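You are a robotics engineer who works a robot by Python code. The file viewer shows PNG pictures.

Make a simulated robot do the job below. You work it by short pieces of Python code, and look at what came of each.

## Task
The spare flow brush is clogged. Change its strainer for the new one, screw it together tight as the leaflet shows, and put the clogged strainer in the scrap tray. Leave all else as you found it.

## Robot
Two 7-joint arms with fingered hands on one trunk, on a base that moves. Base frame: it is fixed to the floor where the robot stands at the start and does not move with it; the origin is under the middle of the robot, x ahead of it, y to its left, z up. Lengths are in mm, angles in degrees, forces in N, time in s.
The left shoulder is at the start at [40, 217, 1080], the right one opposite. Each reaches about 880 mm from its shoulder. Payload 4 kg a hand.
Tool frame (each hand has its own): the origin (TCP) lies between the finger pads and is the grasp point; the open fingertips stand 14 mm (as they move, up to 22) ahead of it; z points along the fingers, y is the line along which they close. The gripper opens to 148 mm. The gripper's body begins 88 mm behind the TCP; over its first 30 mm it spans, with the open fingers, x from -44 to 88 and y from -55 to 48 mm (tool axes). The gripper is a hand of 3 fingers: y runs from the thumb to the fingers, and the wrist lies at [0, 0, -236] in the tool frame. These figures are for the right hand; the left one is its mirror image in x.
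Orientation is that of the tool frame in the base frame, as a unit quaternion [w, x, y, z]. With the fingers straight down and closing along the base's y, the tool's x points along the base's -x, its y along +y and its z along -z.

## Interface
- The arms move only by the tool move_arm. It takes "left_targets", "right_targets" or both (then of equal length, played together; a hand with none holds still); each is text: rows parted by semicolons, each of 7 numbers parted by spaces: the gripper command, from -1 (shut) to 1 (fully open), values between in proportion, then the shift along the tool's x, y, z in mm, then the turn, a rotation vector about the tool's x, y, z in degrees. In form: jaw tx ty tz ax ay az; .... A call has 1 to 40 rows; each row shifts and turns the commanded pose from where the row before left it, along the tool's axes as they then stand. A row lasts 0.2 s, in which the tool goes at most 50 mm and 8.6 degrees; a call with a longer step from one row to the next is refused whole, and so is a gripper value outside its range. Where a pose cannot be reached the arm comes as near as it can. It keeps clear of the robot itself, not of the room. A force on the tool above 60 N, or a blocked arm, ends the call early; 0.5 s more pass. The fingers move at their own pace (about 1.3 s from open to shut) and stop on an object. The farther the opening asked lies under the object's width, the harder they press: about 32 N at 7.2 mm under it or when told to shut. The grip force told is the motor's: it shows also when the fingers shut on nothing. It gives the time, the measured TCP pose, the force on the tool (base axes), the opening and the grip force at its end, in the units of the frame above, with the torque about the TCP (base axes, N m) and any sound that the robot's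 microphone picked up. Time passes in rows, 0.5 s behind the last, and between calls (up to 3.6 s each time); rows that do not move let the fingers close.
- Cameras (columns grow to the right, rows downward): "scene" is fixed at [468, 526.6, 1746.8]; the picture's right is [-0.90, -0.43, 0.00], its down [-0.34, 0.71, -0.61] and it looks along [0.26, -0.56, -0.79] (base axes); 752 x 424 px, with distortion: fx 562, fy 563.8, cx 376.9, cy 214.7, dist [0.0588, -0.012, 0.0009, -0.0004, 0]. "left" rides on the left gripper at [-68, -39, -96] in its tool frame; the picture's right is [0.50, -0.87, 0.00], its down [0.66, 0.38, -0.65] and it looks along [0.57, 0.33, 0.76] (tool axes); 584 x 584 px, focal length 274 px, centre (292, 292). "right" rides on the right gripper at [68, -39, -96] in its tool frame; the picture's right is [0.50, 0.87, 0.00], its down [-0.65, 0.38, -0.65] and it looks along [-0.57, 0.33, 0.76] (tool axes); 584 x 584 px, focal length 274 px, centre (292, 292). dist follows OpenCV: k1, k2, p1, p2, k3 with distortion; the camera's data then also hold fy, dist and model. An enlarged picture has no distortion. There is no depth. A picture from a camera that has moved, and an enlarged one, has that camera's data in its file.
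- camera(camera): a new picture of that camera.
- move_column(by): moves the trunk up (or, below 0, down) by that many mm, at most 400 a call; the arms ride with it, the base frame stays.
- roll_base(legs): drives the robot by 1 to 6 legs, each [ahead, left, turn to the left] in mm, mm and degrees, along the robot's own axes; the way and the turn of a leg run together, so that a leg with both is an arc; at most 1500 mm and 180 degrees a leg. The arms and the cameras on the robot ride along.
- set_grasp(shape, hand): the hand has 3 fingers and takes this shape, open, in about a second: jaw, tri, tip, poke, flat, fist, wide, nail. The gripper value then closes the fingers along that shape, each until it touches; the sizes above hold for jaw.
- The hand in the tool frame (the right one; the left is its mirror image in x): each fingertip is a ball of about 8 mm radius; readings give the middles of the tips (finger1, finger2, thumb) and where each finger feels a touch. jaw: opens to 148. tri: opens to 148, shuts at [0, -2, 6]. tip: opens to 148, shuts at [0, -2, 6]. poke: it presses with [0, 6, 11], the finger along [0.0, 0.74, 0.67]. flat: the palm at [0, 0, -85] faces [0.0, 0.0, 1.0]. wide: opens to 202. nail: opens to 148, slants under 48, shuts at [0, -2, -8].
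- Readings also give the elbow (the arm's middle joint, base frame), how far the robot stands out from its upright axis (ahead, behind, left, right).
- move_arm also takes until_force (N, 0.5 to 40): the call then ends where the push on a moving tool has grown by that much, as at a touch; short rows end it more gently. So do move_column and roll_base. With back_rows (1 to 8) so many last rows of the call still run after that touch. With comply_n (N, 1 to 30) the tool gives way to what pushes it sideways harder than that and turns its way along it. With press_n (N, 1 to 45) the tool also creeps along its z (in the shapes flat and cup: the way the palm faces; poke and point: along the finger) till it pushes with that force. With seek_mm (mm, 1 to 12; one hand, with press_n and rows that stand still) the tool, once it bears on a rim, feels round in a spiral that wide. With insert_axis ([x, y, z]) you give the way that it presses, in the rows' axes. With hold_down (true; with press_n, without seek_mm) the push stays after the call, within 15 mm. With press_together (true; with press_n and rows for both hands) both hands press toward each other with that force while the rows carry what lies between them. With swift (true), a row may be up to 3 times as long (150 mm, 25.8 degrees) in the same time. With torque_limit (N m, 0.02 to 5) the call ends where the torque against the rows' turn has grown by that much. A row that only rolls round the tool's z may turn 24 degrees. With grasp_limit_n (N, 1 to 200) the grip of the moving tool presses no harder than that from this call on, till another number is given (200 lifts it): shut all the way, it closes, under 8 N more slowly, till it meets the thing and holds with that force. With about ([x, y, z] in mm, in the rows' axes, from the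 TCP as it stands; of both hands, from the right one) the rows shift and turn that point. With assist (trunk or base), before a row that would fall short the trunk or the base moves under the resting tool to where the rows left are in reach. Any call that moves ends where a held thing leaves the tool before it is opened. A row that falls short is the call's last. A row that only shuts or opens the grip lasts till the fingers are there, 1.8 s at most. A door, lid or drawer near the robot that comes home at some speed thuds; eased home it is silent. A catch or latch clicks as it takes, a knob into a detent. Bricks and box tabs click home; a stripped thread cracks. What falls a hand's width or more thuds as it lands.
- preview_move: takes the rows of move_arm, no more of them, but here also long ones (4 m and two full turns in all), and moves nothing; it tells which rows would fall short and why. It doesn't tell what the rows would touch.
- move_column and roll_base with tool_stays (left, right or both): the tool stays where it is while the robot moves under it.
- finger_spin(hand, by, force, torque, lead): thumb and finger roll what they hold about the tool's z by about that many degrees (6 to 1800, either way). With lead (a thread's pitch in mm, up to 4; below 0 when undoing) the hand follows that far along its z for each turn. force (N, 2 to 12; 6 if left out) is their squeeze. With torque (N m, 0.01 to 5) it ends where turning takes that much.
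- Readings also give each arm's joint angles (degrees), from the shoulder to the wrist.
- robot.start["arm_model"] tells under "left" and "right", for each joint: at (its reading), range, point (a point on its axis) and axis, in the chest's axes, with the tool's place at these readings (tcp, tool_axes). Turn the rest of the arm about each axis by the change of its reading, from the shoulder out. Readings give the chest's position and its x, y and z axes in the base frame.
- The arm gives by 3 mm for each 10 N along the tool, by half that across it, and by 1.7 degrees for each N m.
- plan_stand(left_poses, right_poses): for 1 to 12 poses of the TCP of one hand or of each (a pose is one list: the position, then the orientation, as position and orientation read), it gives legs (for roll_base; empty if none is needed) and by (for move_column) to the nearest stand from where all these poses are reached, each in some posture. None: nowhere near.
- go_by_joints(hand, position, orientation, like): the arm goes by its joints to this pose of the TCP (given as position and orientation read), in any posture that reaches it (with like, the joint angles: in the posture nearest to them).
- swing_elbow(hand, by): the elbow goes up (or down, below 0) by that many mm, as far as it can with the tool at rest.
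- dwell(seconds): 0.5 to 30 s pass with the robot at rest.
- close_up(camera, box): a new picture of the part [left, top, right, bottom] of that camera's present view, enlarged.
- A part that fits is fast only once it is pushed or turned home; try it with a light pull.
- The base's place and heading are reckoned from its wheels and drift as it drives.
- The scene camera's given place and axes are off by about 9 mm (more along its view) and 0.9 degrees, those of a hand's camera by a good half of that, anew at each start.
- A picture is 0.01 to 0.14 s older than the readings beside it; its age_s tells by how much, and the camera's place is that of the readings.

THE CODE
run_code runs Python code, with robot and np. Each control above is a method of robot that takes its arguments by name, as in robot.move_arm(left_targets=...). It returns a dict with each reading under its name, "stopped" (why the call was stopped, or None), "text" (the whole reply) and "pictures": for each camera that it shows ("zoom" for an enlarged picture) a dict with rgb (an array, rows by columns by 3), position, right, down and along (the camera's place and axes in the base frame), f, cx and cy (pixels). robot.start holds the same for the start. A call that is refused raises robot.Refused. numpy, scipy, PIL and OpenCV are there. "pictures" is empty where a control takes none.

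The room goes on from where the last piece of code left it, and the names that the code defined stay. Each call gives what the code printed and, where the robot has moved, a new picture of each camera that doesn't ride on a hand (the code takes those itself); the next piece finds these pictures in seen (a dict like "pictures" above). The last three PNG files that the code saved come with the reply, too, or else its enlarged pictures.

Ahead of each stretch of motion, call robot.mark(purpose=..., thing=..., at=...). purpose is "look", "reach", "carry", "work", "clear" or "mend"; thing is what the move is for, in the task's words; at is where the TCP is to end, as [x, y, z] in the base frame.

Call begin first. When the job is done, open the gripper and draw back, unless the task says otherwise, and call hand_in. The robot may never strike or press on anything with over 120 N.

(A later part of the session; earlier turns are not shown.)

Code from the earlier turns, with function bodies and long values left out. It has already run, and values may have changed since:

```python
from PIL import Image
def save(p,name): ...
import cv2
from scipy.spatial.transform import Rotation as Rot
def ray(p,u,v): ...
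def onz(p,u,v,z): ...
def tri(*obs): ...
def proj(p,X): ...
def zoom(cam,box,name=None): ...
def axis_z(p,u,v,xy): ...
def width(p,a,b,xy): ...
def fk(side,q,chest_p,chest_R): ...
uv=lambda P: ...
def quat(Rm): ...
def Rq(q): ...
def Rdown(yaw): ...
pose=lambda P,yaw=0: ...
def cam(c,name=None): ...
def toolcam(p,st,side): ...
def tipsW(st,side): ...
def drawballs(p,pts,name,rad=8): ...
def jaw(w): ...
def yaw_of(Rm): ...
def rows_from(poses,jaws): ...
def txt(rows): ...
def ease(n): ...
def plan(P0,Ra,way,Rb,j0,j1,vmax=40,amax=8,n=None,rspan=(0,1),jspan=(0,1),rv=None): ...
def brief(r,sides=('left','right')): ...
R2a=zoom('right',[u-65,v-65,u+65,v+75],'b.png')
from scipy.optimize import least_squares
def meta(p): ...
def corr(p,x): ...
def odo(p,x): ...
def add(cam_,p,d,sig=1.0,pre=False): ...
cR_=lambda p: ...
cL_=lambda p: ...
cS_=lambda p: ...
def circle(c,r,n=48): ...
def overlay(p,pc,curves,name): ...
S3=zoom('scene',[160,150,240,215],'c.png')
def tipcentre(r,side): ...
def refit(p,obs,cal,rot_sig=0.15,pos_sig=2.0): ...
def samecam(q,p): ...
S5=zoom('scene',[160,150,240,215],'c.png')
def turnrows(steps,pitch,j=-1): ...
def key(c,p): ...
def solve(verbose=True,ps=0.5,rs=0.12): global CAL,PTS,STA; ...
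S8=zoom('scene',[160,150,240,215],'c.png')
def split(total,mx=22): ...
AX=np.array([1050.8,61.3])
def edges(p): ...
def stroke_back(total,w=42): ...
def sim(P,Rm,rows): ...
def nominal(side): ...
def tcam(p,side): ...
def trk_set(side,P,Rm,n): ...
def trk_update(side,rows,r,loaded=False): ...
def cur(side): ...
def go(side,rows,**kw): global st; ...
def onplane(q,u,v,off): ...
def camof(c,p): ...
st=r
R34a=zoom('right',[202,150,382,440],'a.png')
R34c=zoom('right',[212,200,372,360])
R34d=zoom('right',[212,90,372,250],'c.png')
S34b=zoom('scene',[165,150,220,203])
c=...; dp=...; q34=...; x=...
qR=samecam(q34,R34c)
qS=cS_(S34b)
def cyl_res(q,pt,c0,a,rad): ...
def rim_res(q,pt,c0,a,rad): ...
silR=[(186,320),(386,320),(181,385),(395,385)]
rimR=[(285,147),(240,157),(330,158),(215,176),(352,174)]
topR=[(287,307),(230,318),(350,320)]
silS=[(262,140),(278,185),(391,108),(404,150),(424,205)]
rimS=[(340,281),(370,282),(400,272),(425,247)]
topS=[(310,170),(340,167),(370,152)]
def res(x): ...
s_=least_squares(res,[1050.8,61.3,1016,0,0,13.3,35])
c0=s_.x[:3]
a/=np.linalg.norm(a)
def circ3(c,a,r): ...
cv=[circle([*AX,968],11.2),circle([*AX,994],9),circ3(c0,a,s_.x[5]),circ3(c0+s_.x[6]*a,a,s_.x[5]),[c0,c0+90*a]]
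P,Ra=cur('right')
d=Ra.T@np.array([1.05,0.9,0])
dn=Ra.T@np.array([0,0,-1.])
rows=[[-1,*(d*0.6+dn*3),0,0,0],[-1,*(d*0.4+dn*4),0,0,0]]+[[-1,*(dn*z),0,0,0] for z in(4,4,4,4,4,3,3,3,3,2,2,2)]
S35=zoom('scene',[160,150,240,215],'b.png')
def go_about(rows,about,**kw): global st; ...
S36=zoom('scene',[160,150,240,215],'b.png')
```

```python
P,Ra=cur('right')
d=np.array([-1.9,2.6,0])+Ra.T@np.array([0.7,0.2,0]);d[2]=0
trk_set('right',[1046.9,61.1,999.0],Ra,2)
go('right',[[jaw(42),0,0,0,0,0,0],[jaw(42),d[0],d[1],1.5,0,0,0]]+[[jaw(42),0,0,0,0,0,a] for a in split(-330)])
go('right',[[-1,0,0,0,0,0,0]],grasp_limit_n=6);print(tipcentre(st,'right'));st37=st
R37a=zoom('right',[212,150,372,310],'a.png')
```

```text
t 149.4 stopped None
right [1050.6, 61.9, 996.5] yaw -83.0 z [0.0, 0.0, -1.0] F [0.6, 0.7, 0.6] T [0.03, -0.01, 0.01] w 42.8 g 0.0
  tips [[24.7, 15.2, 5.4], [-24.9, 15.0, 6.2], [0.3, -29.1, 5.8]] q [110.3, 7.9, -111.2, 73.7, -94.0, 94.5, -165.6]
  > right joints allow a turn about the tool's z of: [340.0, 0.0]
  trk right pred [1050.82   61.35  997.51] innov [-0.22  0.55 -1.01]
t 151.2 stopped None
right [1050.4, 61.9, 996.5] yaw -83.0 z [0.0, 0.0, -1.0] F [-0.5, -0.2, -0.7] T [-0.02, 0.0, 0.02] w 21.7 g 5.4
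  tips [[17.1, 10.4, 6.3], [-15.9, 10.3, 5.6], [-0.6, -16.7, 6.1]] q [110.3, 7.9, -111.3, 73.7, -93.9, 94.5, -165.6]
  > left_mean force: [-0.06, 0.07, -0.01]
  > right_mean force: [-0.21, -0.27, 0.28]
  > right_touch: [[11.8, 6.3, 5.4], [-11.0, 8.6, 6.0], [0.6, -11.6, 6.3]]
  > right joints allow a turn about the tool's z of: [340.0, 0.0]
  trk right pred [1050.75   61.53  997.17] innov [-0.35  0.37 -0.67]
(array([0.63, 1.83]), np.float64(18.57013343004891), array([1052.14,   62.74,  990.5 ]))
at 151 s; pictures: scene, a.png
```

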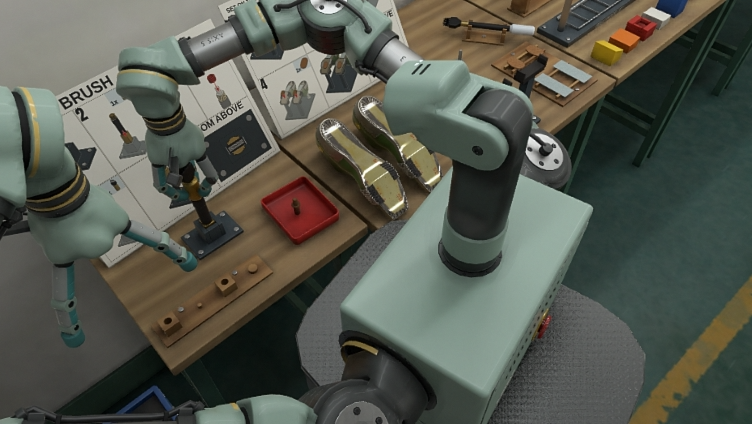

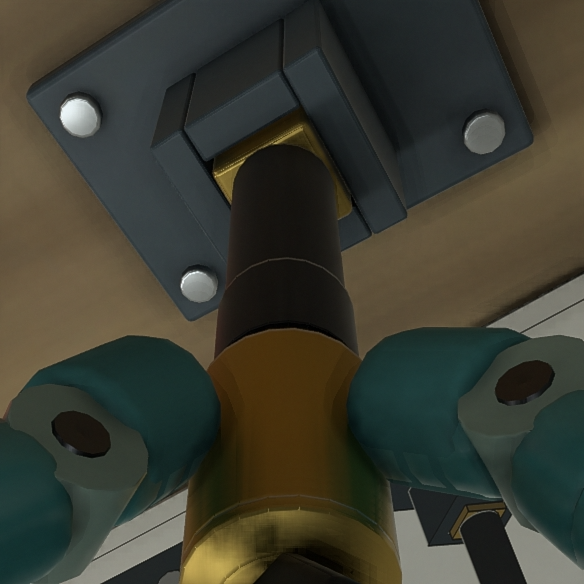

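```python
r=go('right',turnrows(split(330),2.6),torque_limit=0.2)
S38=zoom('scene',[160,150,240,215],'b.png');print(edges(S38),tipcentre(st,'right'))
if not r['stopped']:
    go('right',stroke_back(-330)+[[-1,0,0,0,0,0,0]],grasp_limit_n=6);print(tipcentre(st,'right'))
    r=go('right',turnrows(split(330),2.6)+[[-1,0,0,0,0,0,0]]*2,torque_limit=0.2)
st39=st;print(tipcentre(st,'right'))
R39=cam('right','a.png');S39=zoom('scene',[160,150,240,215],'c.png');print(edges(S39))
```

```text
t 155.3 stopped None
right [1050.8, 60.4, 993.8] yaw -52.9 z [0.0009, -0.0027, -1.0] F [-0.8, -1.0, 0.4] T [0.04, 0.02, 0.02] w 22.6 g 5.6
  tips [[16.9, 11.6, 5.7], [-16.0, 10.4, 5.4], [-0.5, -16.9, 4.8]] q [101.3, 10.0, -95.8, 74.0, -113.6, 108.6, 161.6]
  > right_touch: [[11.8, 8.0, 5.4], [-9.6, 9.0, 5.4], [1.4, -11.1, 4.8]]
  > right joints allow a turn about the tool's z of: [10.0, -330.0]
  trk right pred [1050.66   61.62  994.62] innov [ 0.14 -1.22 -0.82]
(331.85, 379.79) (array([0.78, 1.88]), np.float64(18.822214186078753), array([1051.83,   62.14,  988.5 ]))
t 161.7 stopped None
right [1051.2, 61.3, 992.7] yaw -82.8 z [0.0015, -0.0013, -1.0] F [-0.4, -0.8, -0.9] T [0.02, 0.04, 0.01] w 22.6 g 6.0
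  tips [[14.9, 9.7, 6.4], [-16.1, 9.3, 6.4], [0.1, -18.9, 6.2]] q [109.8, 7.9, -111.5, 74.0, -94.2, 93.9, -165.2]
  > right_touch: [[11.2, 4.9, 6.0], [-12.4, 7.2, 6.0], [1.0, -13.4, 5.8]]
  > right joints allow a turn about the tool's z of: [340.0, 0.0]
  trk right pred [1050.69   61.37  994.46] innov [ 0.51 -0.07 -1.76]
(array([-0.47, -0.47]), np.float64(18.433858066365495), array([1050.8 ,   60.76,  986.37]))
t 165.9 stopped None
right [1050.3, 62.1, 992.5] yaw -52.7 z [0.0009, -0.0027, -1.0] F [0.1, 0.7, 1.6] T [0.02, 0.03, 0.03] w 23.7 g 5.7
  tips [[14.9, 9.7, 6.4], [-17.6, 8.4, 5.1], [0.1, -18.9, 6.2]] q [102.0, 10.0, -96.9, 74.0, -112.0, 107.5, 161.8]
  > left_mean force: [0.25, 0.18, 0.24]
  > right_mean force: [0.49, 0.52, 0.68]
  > right_touch: [[11.4, 5.6, 6.1], [-11.8, 6.2, 4.9], [0.9, -14.8, 5.5]]
  > right joints allow a turn about the tool's z of: [10.0, -330.0]
  trk right pred [1050.79   61.35  991.72] innov [-0.49  0.75  0.78]
(array([-0.98, -0.21]), np.float64(18.719156921082398), array([1050.73,   61.18,  986.6 ]))
(333.79, 377.57)
at 166 s; pictures: scene, b.png, a.png, c.png
```

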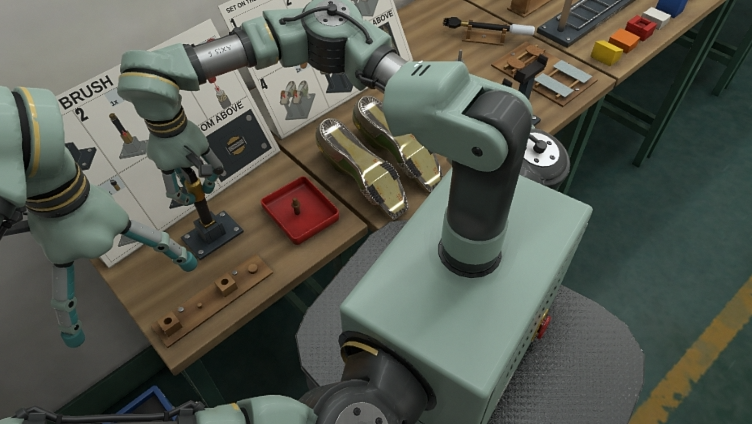

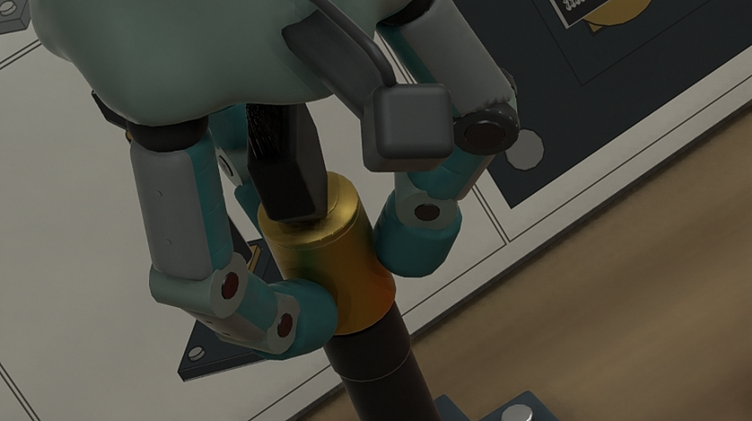

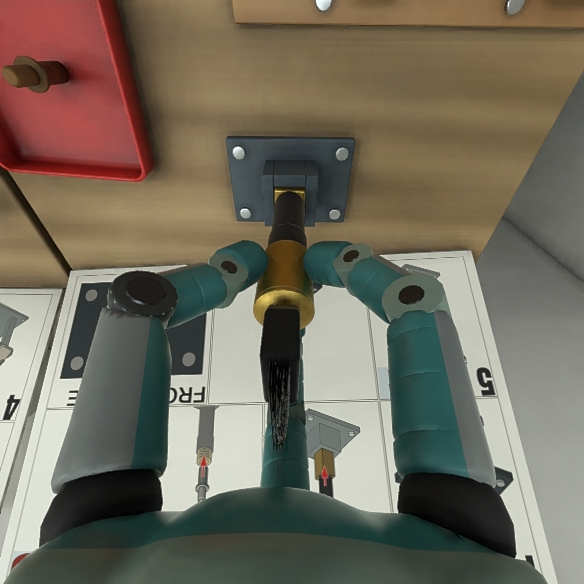

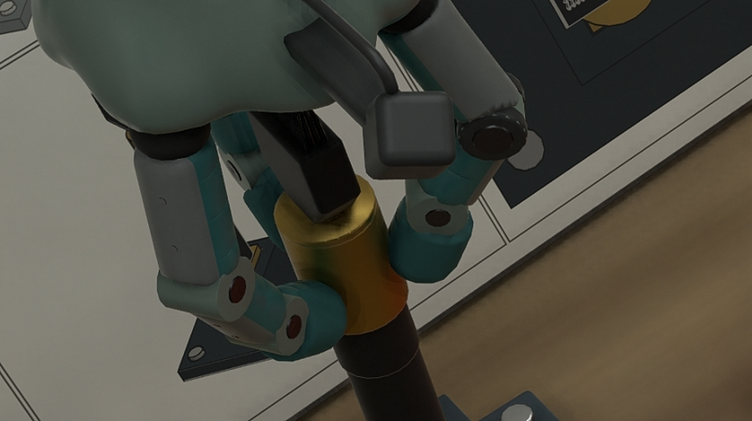

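```python
go('right',stroke_back(-330)+[[-1,0,0,0,0,0,0]],grasp_limit_n=9);print(tipcentre(st,'right'));st40=st
R40=cam('right','b.png')
r=go('right',turnrows([5,10]+[12]*24+[8,5],2.2),torque_limit=0.1)
st41=st;print(tipcentre(st,'right'))
R41=cam('right','a.png');S41=zoom('scene',[160,150,240,215],'c.png');print(edges(S41))
```

```text
t 172.3 stopped None
right [1051.1, 61.8, 990.5] yaw -83.0 z [0.0002, -0.0028, -1.0] F [-0.7, 0.0, 0.8] T [-0.02, -0.01, 0.01] w 23.7 g 5.9
  tips [[15.9, 9.6, 5.2], [-16.0, 8.4, 4.6], [0.0, -18.2, 5.0]] q [109.9, 7.8, -111.6, 73.8, -93.9, 93.9, -165.4]
  > right_touch: [[10.9, 7.7, 5.2], [-11.7, 5.8, 5.2], [-1.2, -13.1, 5.3]]
  > right joints allow a turn about the tool's z of: [340.0, 0.0]
  trk right pred [1050.7    61.5   991.88] innov [ 0.4   0.3  -1.38]
(array([0.29, 0.08]), np.float64(18.2859322842954), array([1051.15,   62.08,  985.57]))
t 176.6 stopped stopped in row 19 (right hand): the torque grew by the amount asked; the commanded pose is now the measured one
right [1050.6, 61.7, 988.8] yaw 82.9 z [0.0026, -0.003, -1.0] F [-0.2, 0.4, 1.5] T [0.0, -0.02, 0.14] w 22.2 g 9.0
  tips [[16.1, 9.1, 4.7], [-16.3, 10.1, 4.8], [-0.3, -17.9, 6.3]] q [106.6, 9.0, -105.9, 74.2, -101.2, 98.8, 28.6]
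  > right_touch: [[11.4, 4.2, 4.6], [-12.1, 5.4, 5.1], [0.2, -12.9, 5.5]]
  > right joints allow a turn about the tool's z of: [150.0, -200.0]
  > stopped in row 19 (right hand): the torque grew by the amount asked; the commanded pose is now the measured one
  trk right pred [1050.78   61.56  989.67] innov [-0.18  0.14 -0.87]
(array([-0.38,  0.63]), np.float64(18.52762829580622), array([1050.04,   62.14,  983.53]))
Traceback (most recent call last):
  File "code84", line 6, in <module>
    R41=cam('right','a.png');S41=zoom('scene',[160,150,240,215],'c.png');print(edges(S41))
                                                                               ~~~~~^^^^^
  File "code38", line 6, in edges
    g=prof[:,0]-prof[:,2];dg=np.diff(g);i=np.argmin(dg[:70]);w=np.clip(-dg[i-2:i+3],0,None);e1=ys[i]+.5+(w@np.arange(-2,3))/w.sum()
                                                                                                         ~^~~~~~~~~~~~~~~~
ValueError: matmul: Input operand 1 has a mismatch in its core dimension 0, with gufunc signature (n?,k),(k,m?)->(n?,m?) (size 5 is different from 0)
at 177 s; pictures: scene, b.png, a.png, c.png
```

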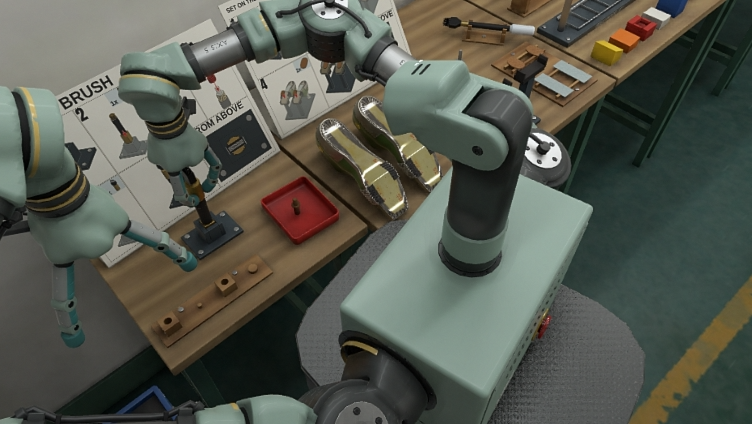

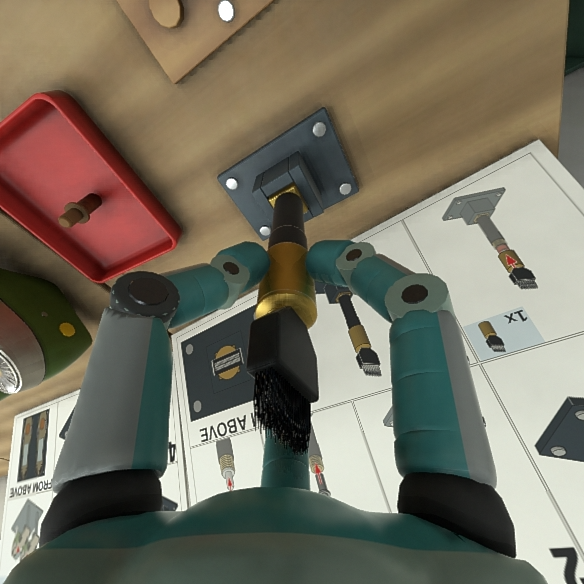

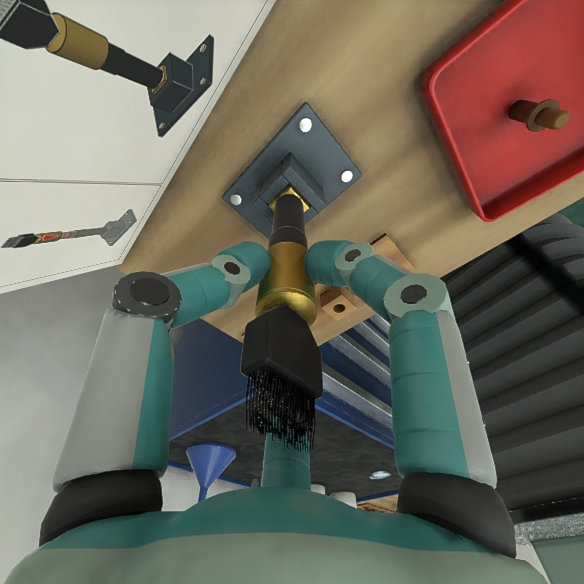

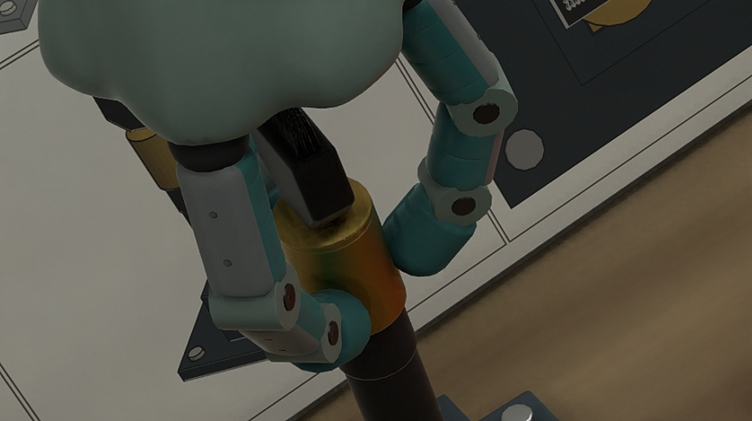

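```python
R41a=zoom('right',[202,270,382,470],'b.png')
r=go('right',[[-1,0,0,0,0,0,0]]*2+turnrows([3]*10,0)+[[-1,0,0,0,0,0,0]]*2,torque_limit=0.2,grasp_limit_n=20)
st42=st;print(tipcentre(st,'right'))
R42=cam('right');R42a=zoom('right',[202,270,382,470],'a.png');S42=zoom('scene',[160,150,240,215],'c.png')
```

```text
t 179.6 stopped stopped in row 9 (right hand): the torque grew by the amount asked; the commanded pose is now the measured one
right [1050.8, 61.6, 987.5] yaw 67.3 z [-0.0011, -0.0055, -1.0] F [-0.9, 2.4, 0.9] T [0.01, 0.0, 0.31] w 22.4 g 19.5
  tips [[16.1, 7.3, 4.5], [-15.6, 9.5, 5.2], [0.7, -18.3, 5.2]] q [106.2, 8.9, -105.3, 74.0, -101.9, 99.5, 44.0]
  > right_touch: [[12.1, 6.4, 5.4], [-10.2, 7.0, 5.7], [0.7, -12.9, 5.0]]
  > right joints allow a turn about the tool's z of: [130.0, -210.0]
  > stopped in row 9 (right hand): the torque grew by the amount asked; the commanded pose is now the measured one
  trk right pred [1050.6   61.7  988.8] innov [ 0.2 -0.1 -1.3]
(array([-0.35, -0.24]), np.float64(18.09376278791485), array([1051.15,   61.8 ,  982.53]))
at 180 s; pictures: scene, b.png, a.png, c.png
```

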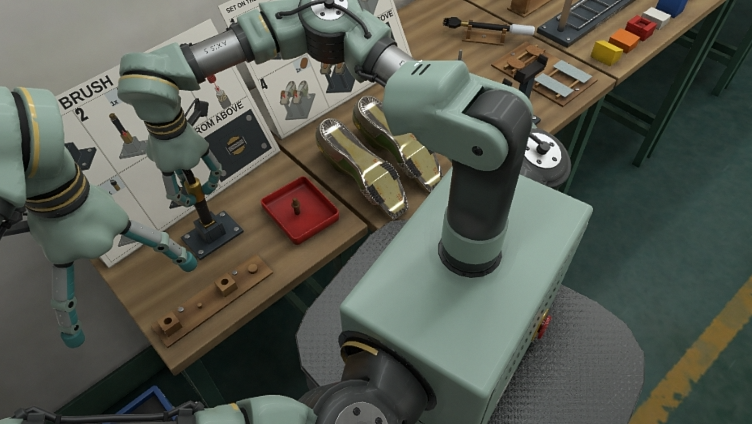

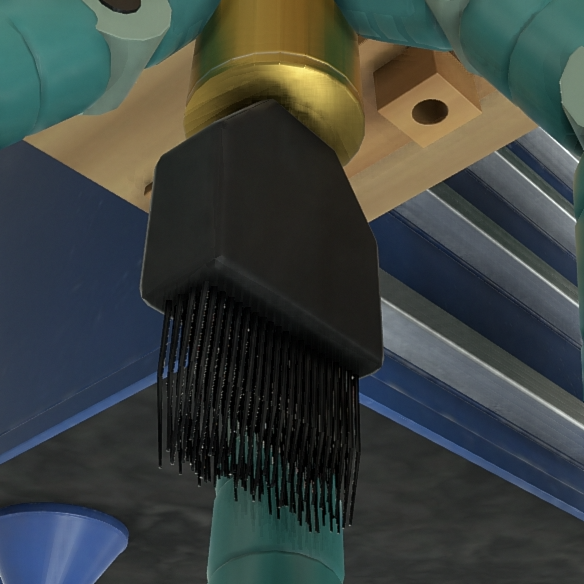

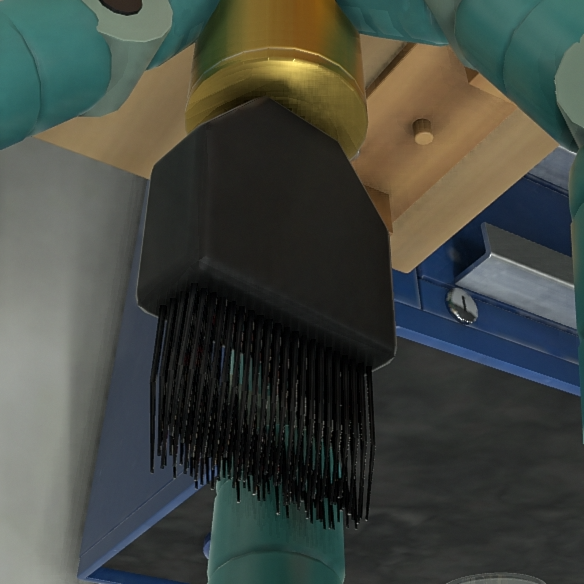

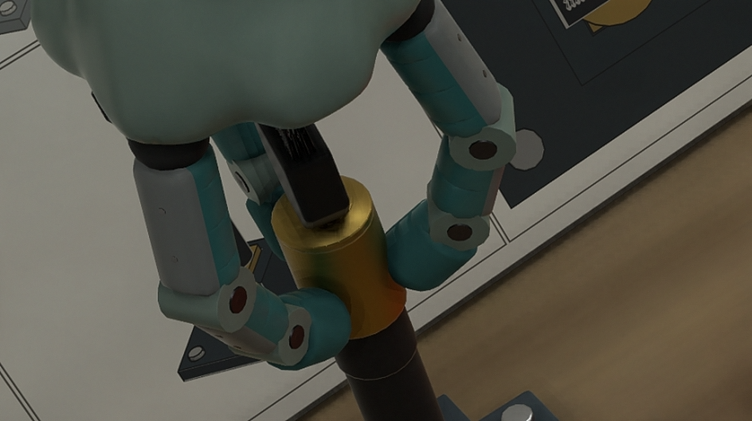

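```python
def head_angle(p,a,b,z=1039):
    q=cR_(p);A,B=onz(q,*a,z),onz(q,*b,z);d=B-A;return round(float(np.degrees(np.arctan2(d[1],d[0]))%180),1),round(float(np.linalg.norm(d)),1)
d=PTS['sFL']-PTS['sFR'];print('plate',np.degrees(np.arctan2(d[1],d[0])))
print('41',head_angle(R41a,(220,258),(378,368)),'42',head_angle(R42a,(203,260),(391,362)),'start',head_angle(R2a,(150,492),(350,465)))
R42b=zoom('right',[212,200,372,360],'b.png')
def crop(p,box,k=4): return np.asarray(Image.fromarray(p['rgb'].astype('uint8')).crop(box).resize(((box[2]-box[0])*k,(box[3]-box[1])*k),Image.BICUBIC))
im=np.hstack([crop(p,(310,280,430,400)) for p in(S3,S5,S42)]);Image.fromarray(np.clip(im*2.0,0,255).astype('uint8')).save('c.png')
def edges2(p,x0):
    im=p['rgb'].astype('float32');ys=np.arange(305,400);xs=x0+(ys-335)*0.36
    prof=np.array([cv2.getRectSubPix(im,(5,1),(float(x),float(y))).mean(1)[0] for x,y in zip(xs,ys)])
    g=prof[:,0]-prof[:,2];dg=np.diff(g);i=np.argmin(dg[5:50])+5;w=np.clip(-dg[i-2:i+3],0,None);e1=ys[i]+.5+(w@np.arange(-2,3))/w.sum()
    l=prof.sum(1);j=np.argmax(l[55:85])+55;w=np.clip(l[j-2:j+3]-np.median(l[55:85]),0,None);e2=ys[j]+(w@np.arange(-2,3))/w.sum()
    return round(float(e2-e1),2)
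for nm,p in(('S3',S3),('S5',S5),('S8',S8),('S38',S38),('S39',S39),('S42',S42)): print(nm,[edges2(p,x) for x in(360,366,372,378)])
```

```text
plate 66.87282017849077
41 (151.9, 28.6) 42 (143.3, 29.5) start (68.8, 29.4)
S3 [41.36, 41.4, 41.63, 41.6]
S5 [40.67, 40.87, 41.1, 40.92]
S8 [46.85, 46.99, 47.25, 47.07]
S38 [48.2, 48.7, 48.53, 48.74]
S39 [43.74, 44.15, 44.43, 44.33]
S42 [41.28, 41.66, 41.58, 41.36]
at 180 s; pictures: b.png, c.png
```

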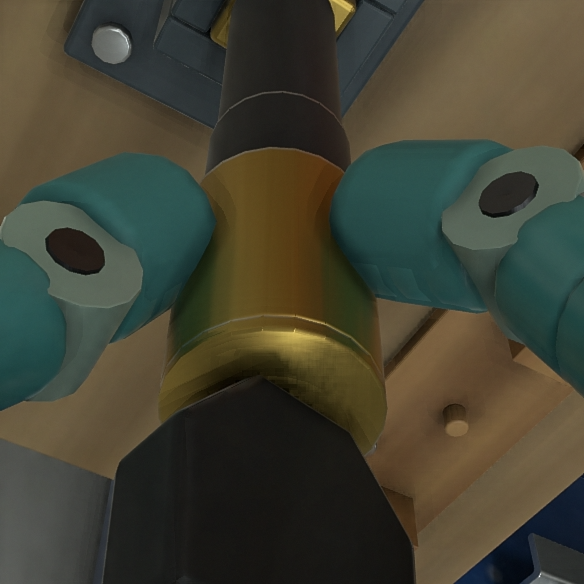

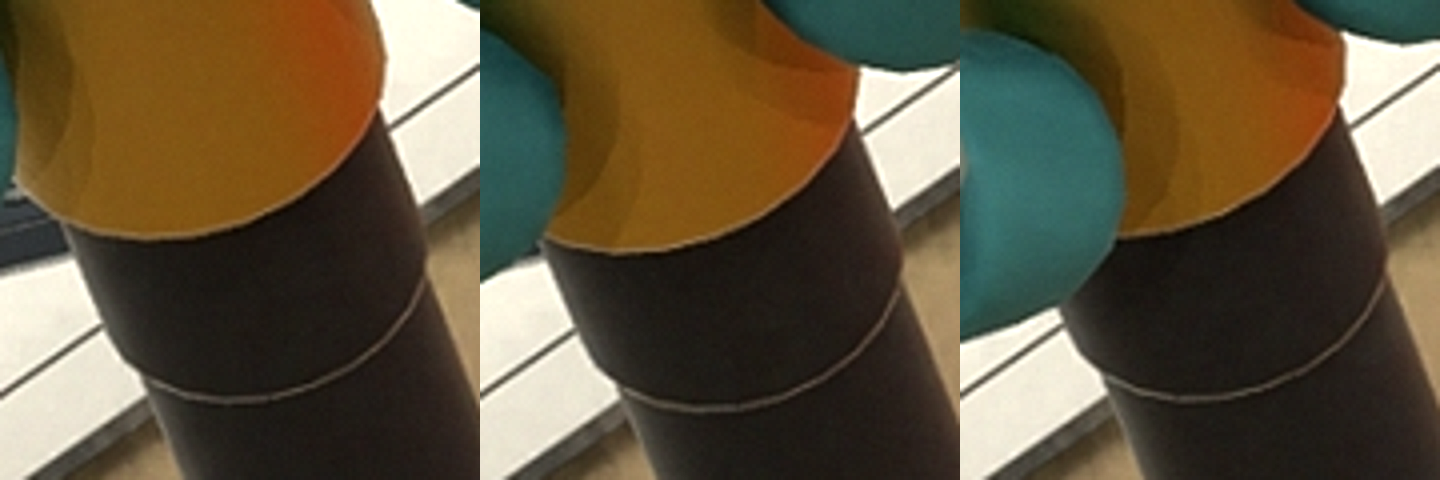

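```python
print('angle when set on',head_angle(R34a,(215,455),(362,418),z=1039+46))
r=go('right',[[-1,0,0,0,0,0,0]]*2+turnrows([2]*8,0)+[[-1,0,0,0,0,0,0]]*2,torque_limit=0.13,grasp_limit_n=27)
st43=st;print(tipcentre(st,'right'))
R43=cam('right');R43a=zoom('right',[202,270,382,470],'a.png');R43b=zoom('right',[212,90,372,250],'b.png');S43=zoom('scene',[160,150,240,215],'c.png')
```

```text
angle when set on (151.0, 27.3)
t 182.2 stopped None
right [1051.7, 55.2, 986.8] yaw 50.4 z [-0.0019, -0.0053, -1.0] F [0.4, -11.6, 0.8] T [-0.04, 0.1, 0.07] w 16.0 g 27.0
  tips [[10.1, 10.2, 3.9], [-8.7, -13.4, -3.5], [-0.1, -7.8, 1.7]] q [105.8, 9.4, -104.8, 73.9, -102.9, 100.4, 60.1]
  > left_mean force: [0.2, 0.08, -0.21]
  > right_mean force: [-0.23, -10.75, 0.11]
  > right_touch: [[6.4, 7.6, 3.7], [-17.9, 1.3, -13.1], [-3.1, -8.0, 1.6]]
  > right joints allow a turn about the tool's z of: [140.0, -230.0]
  trk right pred [1050.8   61.6  987.5] innov [ 0.9 -6.4 -0.7]
(array([-22.07,  16.54]), np.float64(32.79276832605466), array([1053.02,   82.75,  985.95]))
at 182 s; pictures: scene, a.png, b.png, c.png
```

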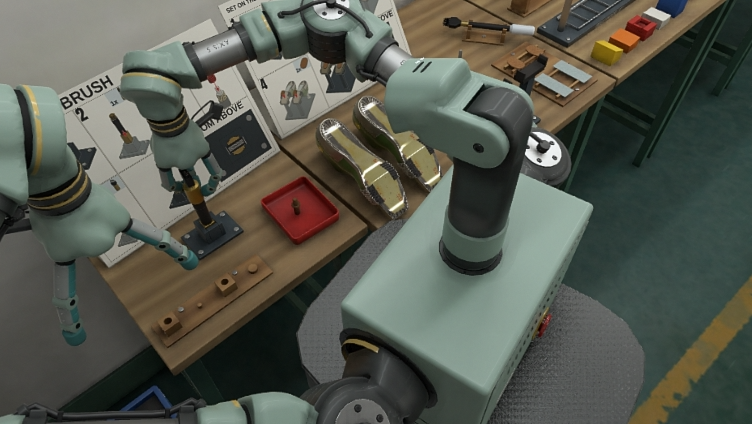

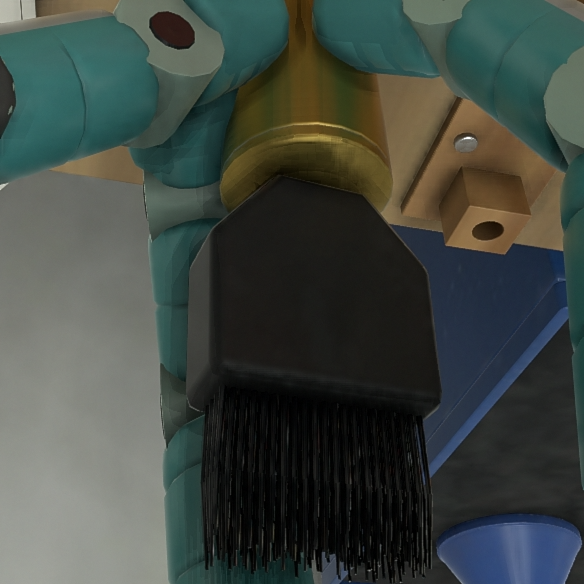

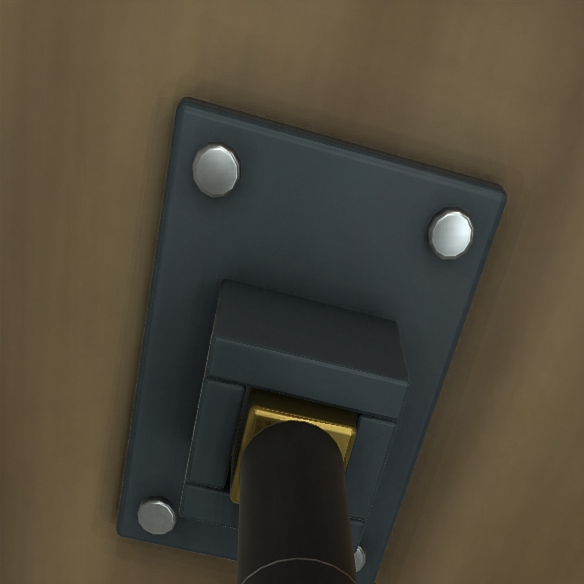

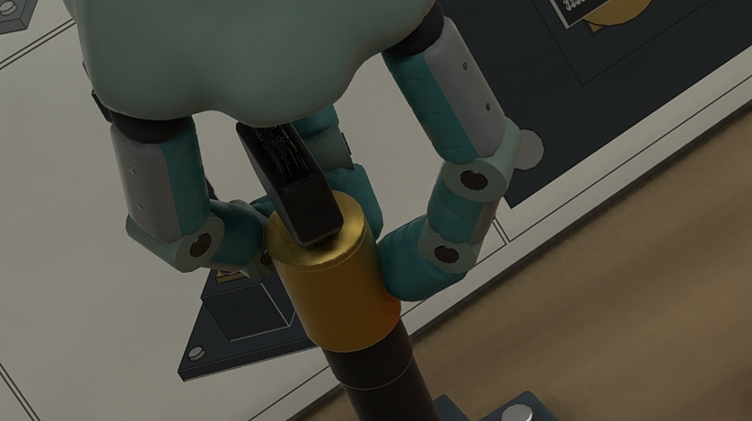

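```python
print('43',head_angle(R43a,(222,365),(436,400),z=1039))
robot.mark(purpose='mend',thing='head of the spare flow brush',at=[1050.8,61.5,988])
trk_set('right',[1050.8,61.6,987.7],Rdown(51.2),3)
r=go('right',[[jaw(50),0,0,0,0,0,0]]*3,grasp_limit_n=18);st44=st
R44=cam('right');R44a=zoom('right',[202,270,382,470],'a.png');R44b=zoom('right',[212,90,372,250],'b.png');S44=zoom('scene',[160,150,240,215],'c.png')
print([edges2(S44,x) for x in(354,360,366,372,378)])
```

```text
43 (152.6, 27.0)
t 185.3 stopped None
right [1052.2, 54.0, 987.2] yaw 50.2 z [-0.0119, -0.0122, -0.9999] F [0.5, 0.6, -0.3] T [-0.01, 0.01, 0.01] w 49.7 g 0.0
  tips [[29.1, 16.9, 5.5], [-29.1, 15.8, 6.0], [0.0, -33.4, 6.6]] q [105.8, 9.4, -105.2, 73.3, -102.7, 100.8, 59.5]
  > left_mean force: [-0.17, -0.09, -0.14]
  > right_mean force: [0.7, -1.28, 0.23]
  > right joints allow a turn about the tool's z of: [140.0, -230.0]
  trk right pred [1050.8   61.6  987.7] innov [ 1.4 -7.6 -0.5]
[40.89, 41.29, 41.34, 41.74, 41.34]
at 185 s; pictures: scene, a.png, b.png, c.png
```

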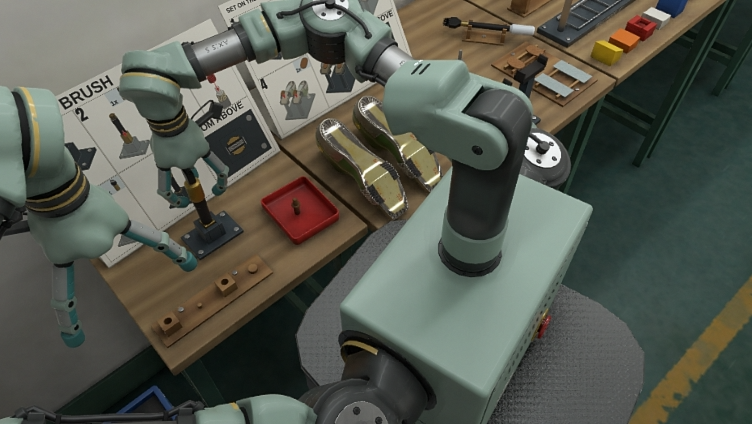

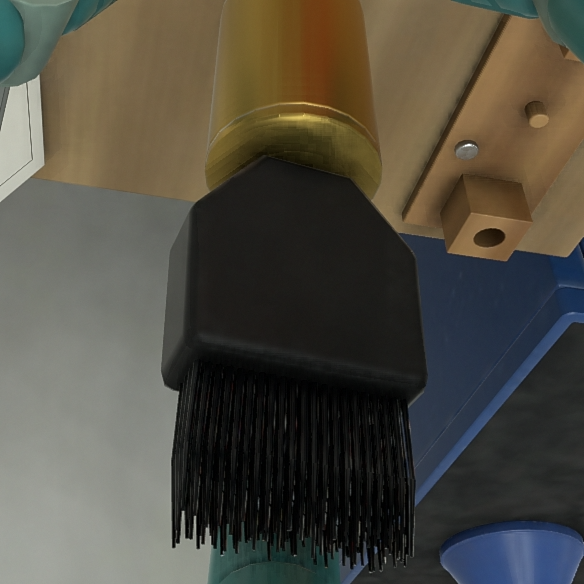

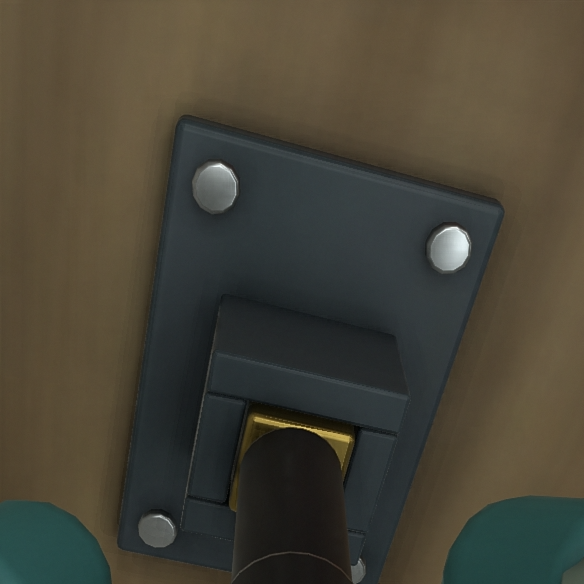

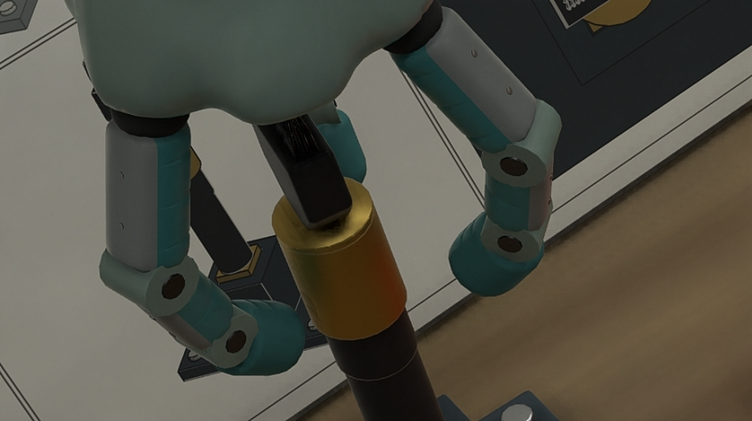

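```python
print('44',head_angle(R44a,(197,338),(422,378)))
# square foot vs socket
q=cR_(R44b)
def ang(q,a,b,z):
    A,B=onz(q,*a,z),onz(q,*b,z);d=B-A;return round(float(np.degrees(np.arctan2(d[1],d[0]))%180),1)
print('plate short side',ang(q,(215,187),(449,249),859.6))
z44=zoom('right',[262,190,322,240],'a.png')
im=np.hstack([crop(p,(240,100,400,260),3) for p in(S41,S42,S44)]);Image.fromarray(np.clip(im*2.5,0,255).astype('uint8')).save('c.png')
im=np.hstack([crop(p,(250,165,330,245),7) for p in(R41,R42,R44)]);Image.fromarray(np.clip(im*1.3,0,255).astype('uint8')).save('b.png')
```

```text
44 (151.3, 27.0)
plate short side 156.9
at 185 s; pictures: a.png, c.png, b.png
```

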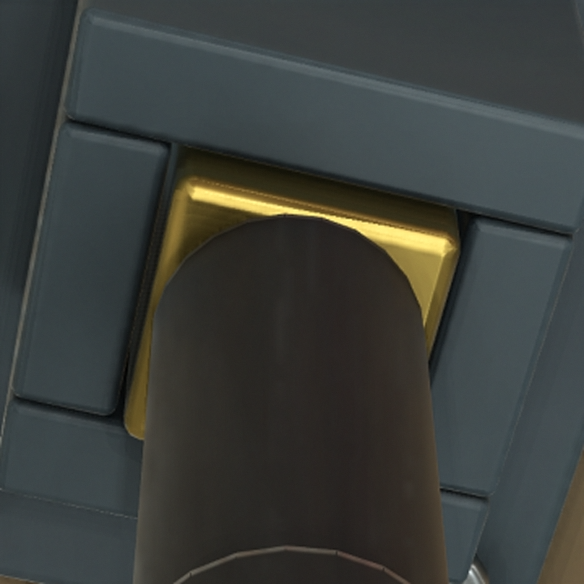

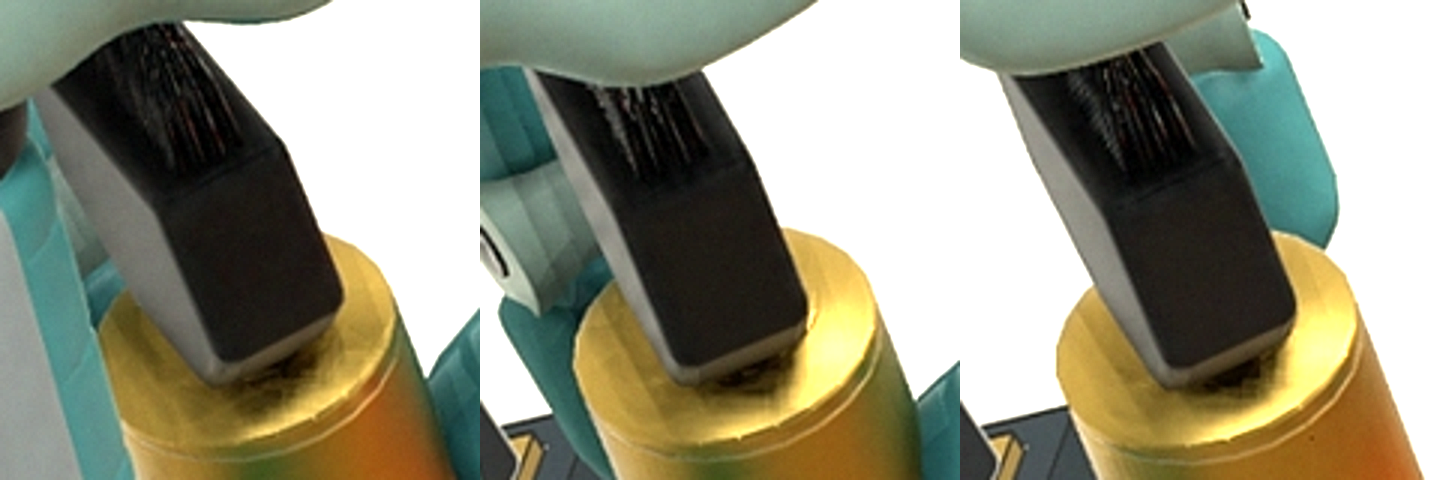

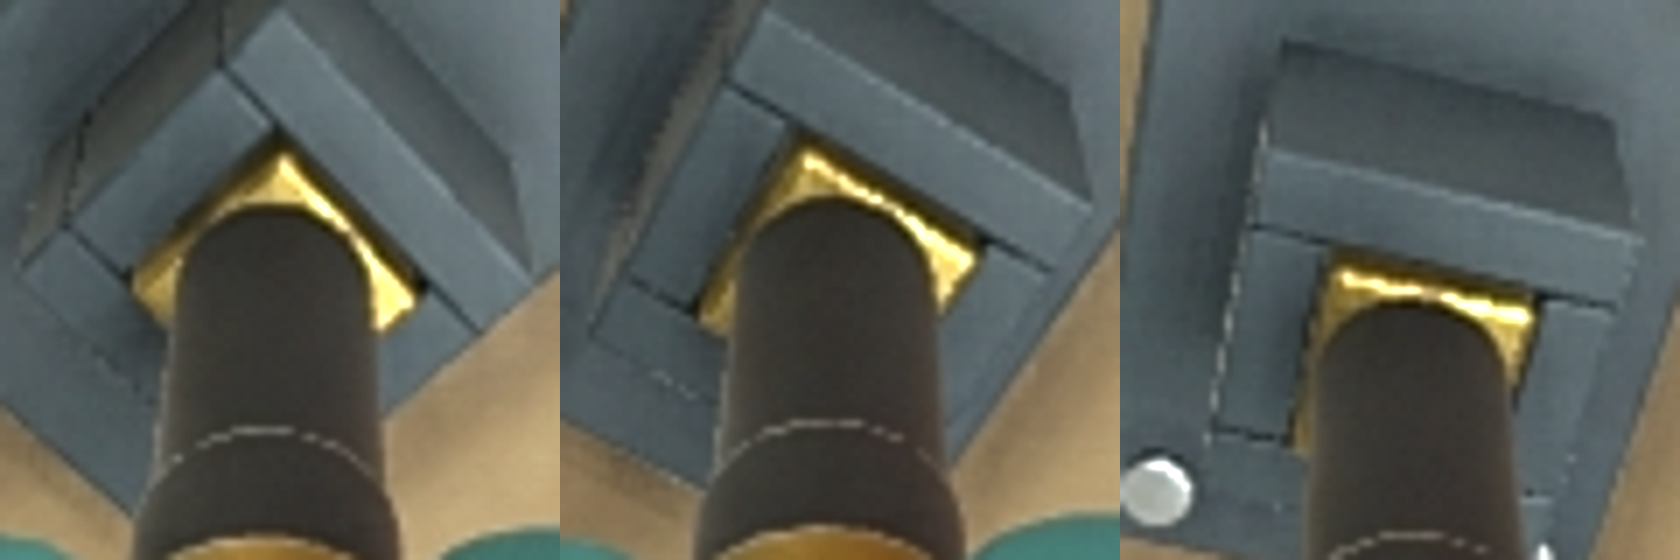

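```python
def g_(a): return np.clip(255*(a/255.)**0.6*1.6,0,255).astype('uint8')
ims=[crop(p,b,4) for p,b in((S35,(245,85,375,235)),(S41,(250,100,380,250)),(S42,(250,100,380,250)),(S44,(250,100,380,250)))]
Image.fromarray(g_(np.vstack([np.hstack(ims[:2]),np.hstack(ims[2:])]).astype(float))).save('a.png')
```

```text
at 185 s; pictures: a.png
```

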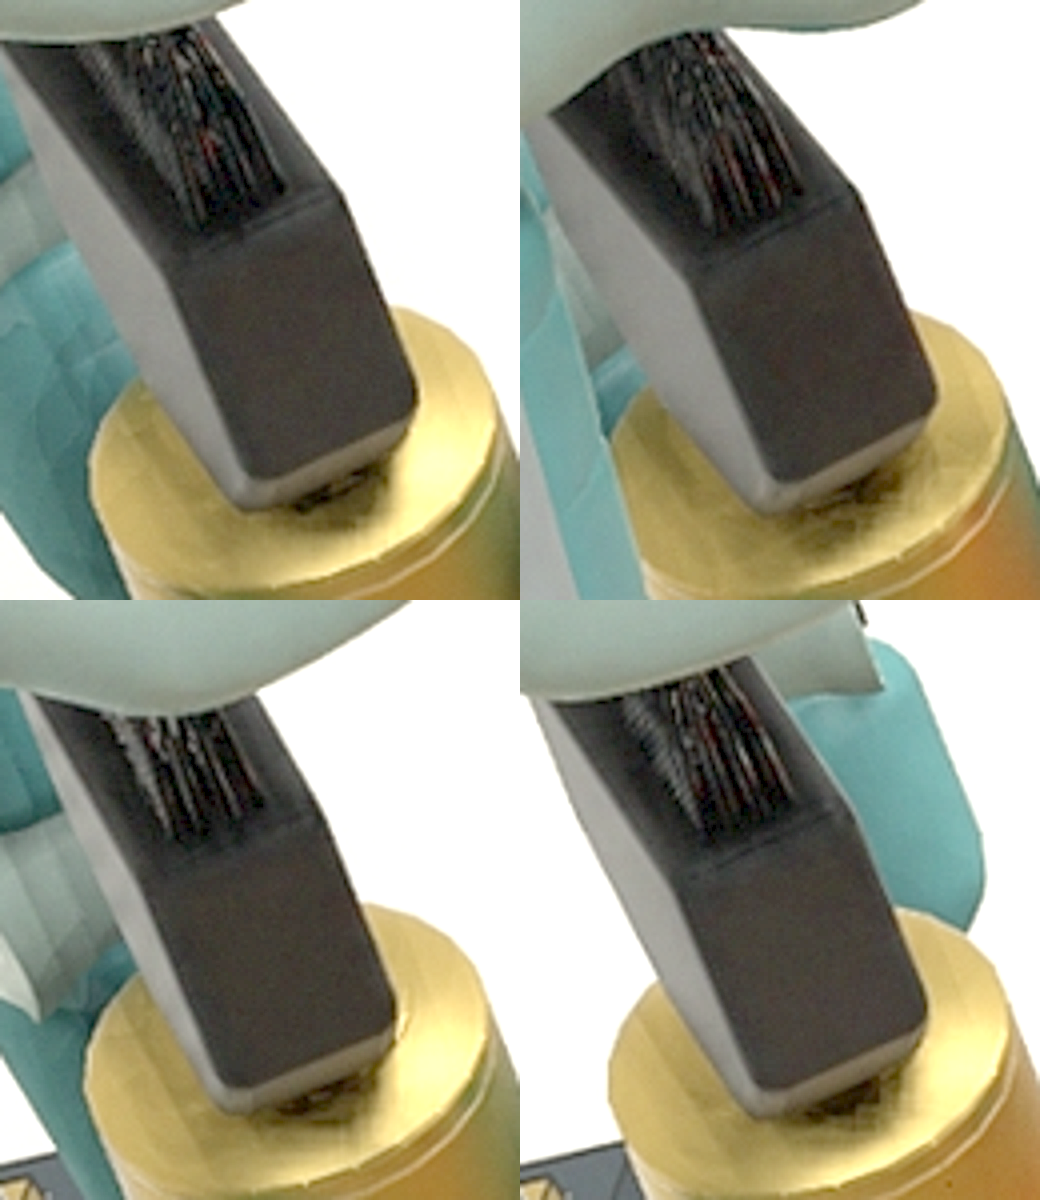

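```python
q44,x,dp,c=refit(R44b,{'sBR':(215,187),'sFR':(449,249),'sBL':(156,529)},CAL['R'],rot_sig=0.3,pos_sig=1.0);print(x,dp,c)
R44c=zoom('right',[212,200,372,360],'a.png')
def toolpose(q):
    qt=tcam({'f':1,'cx':0,'cy':0},'right');Ct=np.array([qt['right'],qt['down'],qt['along']]).T;Cw=np.array([q['right'],q['down'],q['along']]).T
    Rm=Cw@Ct.T;return q['position']-Rm@qt['position'],Rm
Pt,Rt=toolpose(q44);print(Pt,Rt[:,2].round(4).tolist(),yaw_of(Rt))
Pt3,Rt3=toolpose(q34);print('st34 check',Pt3,Rt3[:,2].round(4).tolist(),yaw_of(Rt3))
print(robot.preview_move(right_targets='-0.3 0 0 0 0 0 0')['text'])
```

```text
[ 0.06 -0.12 -0.26 -0.47 -0.32 -0.66] [ 0.35 -0.74  0.29] 1.3159188454628943
[1051.69   53.27  985.98] [-0.0066, -0.016, -1.0] 50.33829192955069
st34 check [1051.04   63.41 1039.02] [0.0051, -0.0039, -1.0] -172.67802161061576
every row is in reach
right fingertips at the last pose, as now bent (base frame): [[1020.0, 51.0, 982.0], [1057.0, 95.0, 982.0], [1077.0, 41.0, 982.0]]
at 185 s; pictures: scene, a.png
```

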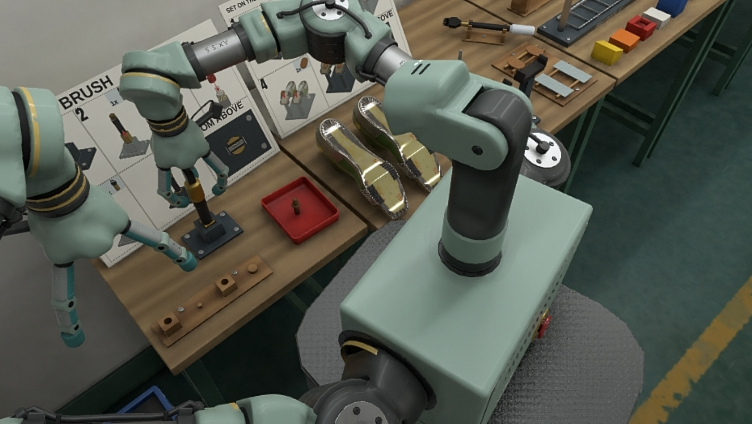

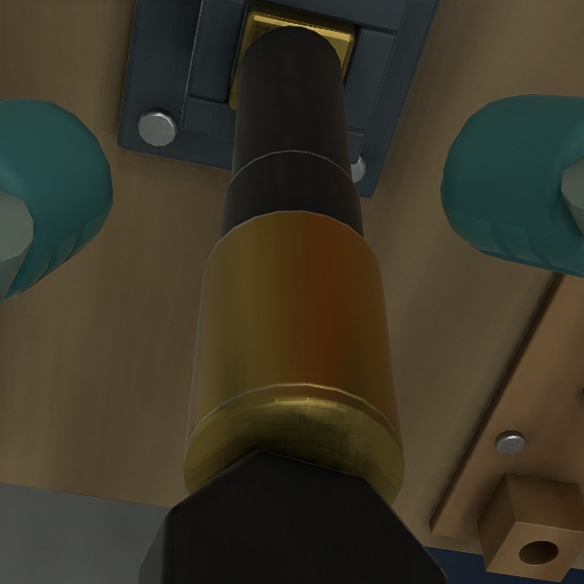

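```python
print(st['robot x, y, heading'],st['chest position'],st42['chest position'],st['chest axes'],st42['chest axes'])
Pc=np.array([1051.8,53.7,986.8]);Rc=Rot.from_rotvec(0.6*Rot.from_matrix(Rt@Rdown(50.3).T).as_rotvec()).as_matrix()@Rdown(50.3)
trk_set('right',Pc,Rc,2)
rows=plan(Pc,Rc,[[1050.8,61.3,990]],Rdown(50.3),jaw(50),jaw(46),n=3)
go('right',rows);st45=st
R45b=zoom('right',[212,90,372,250],'b.png');R45c=zoom('right',[212,200,372,360],'a.png')
```

```text
[509.1, 170.4, -10.1] [512.3, 171.3, 1157.6] [511.1, 172.6, 1157.5] [[0.9852, -0.1715, -0.0048], [0.1715, 0.9852, -0.0011], [0.0049, 0.0002, 1.0]] [[0.9852, -0.1715, -0.0045], [0.1715, 0.9852, -0.0014], [0.0047, 0.0006, 1.0]]
t 186.4 stopped None
right [1049.1, 69.0, 991.7] yaw 50.7 z [0.0081, 0.0016, -1.0] F [0.3, -0.4, 0.7] T [0.02, -0.03, 0.0] w 44.2 g 0.0
  tips [[26.4, 15.1, 6.2], [-26.8, 15.8, 6.1], [-0.6, -30.8, 6.1]] q [106.0, 8.7, -104.0, 74.4, -102.8, 100.0, 61.3]
  > right joints allow a turn about the tool's z of: [140.0, -230.0]
  trk right pred [1050.8   61.3  990. ] innov [-1.7  7.7  1.7]
at 186 s; pictures: scene, b.png, a.png
```

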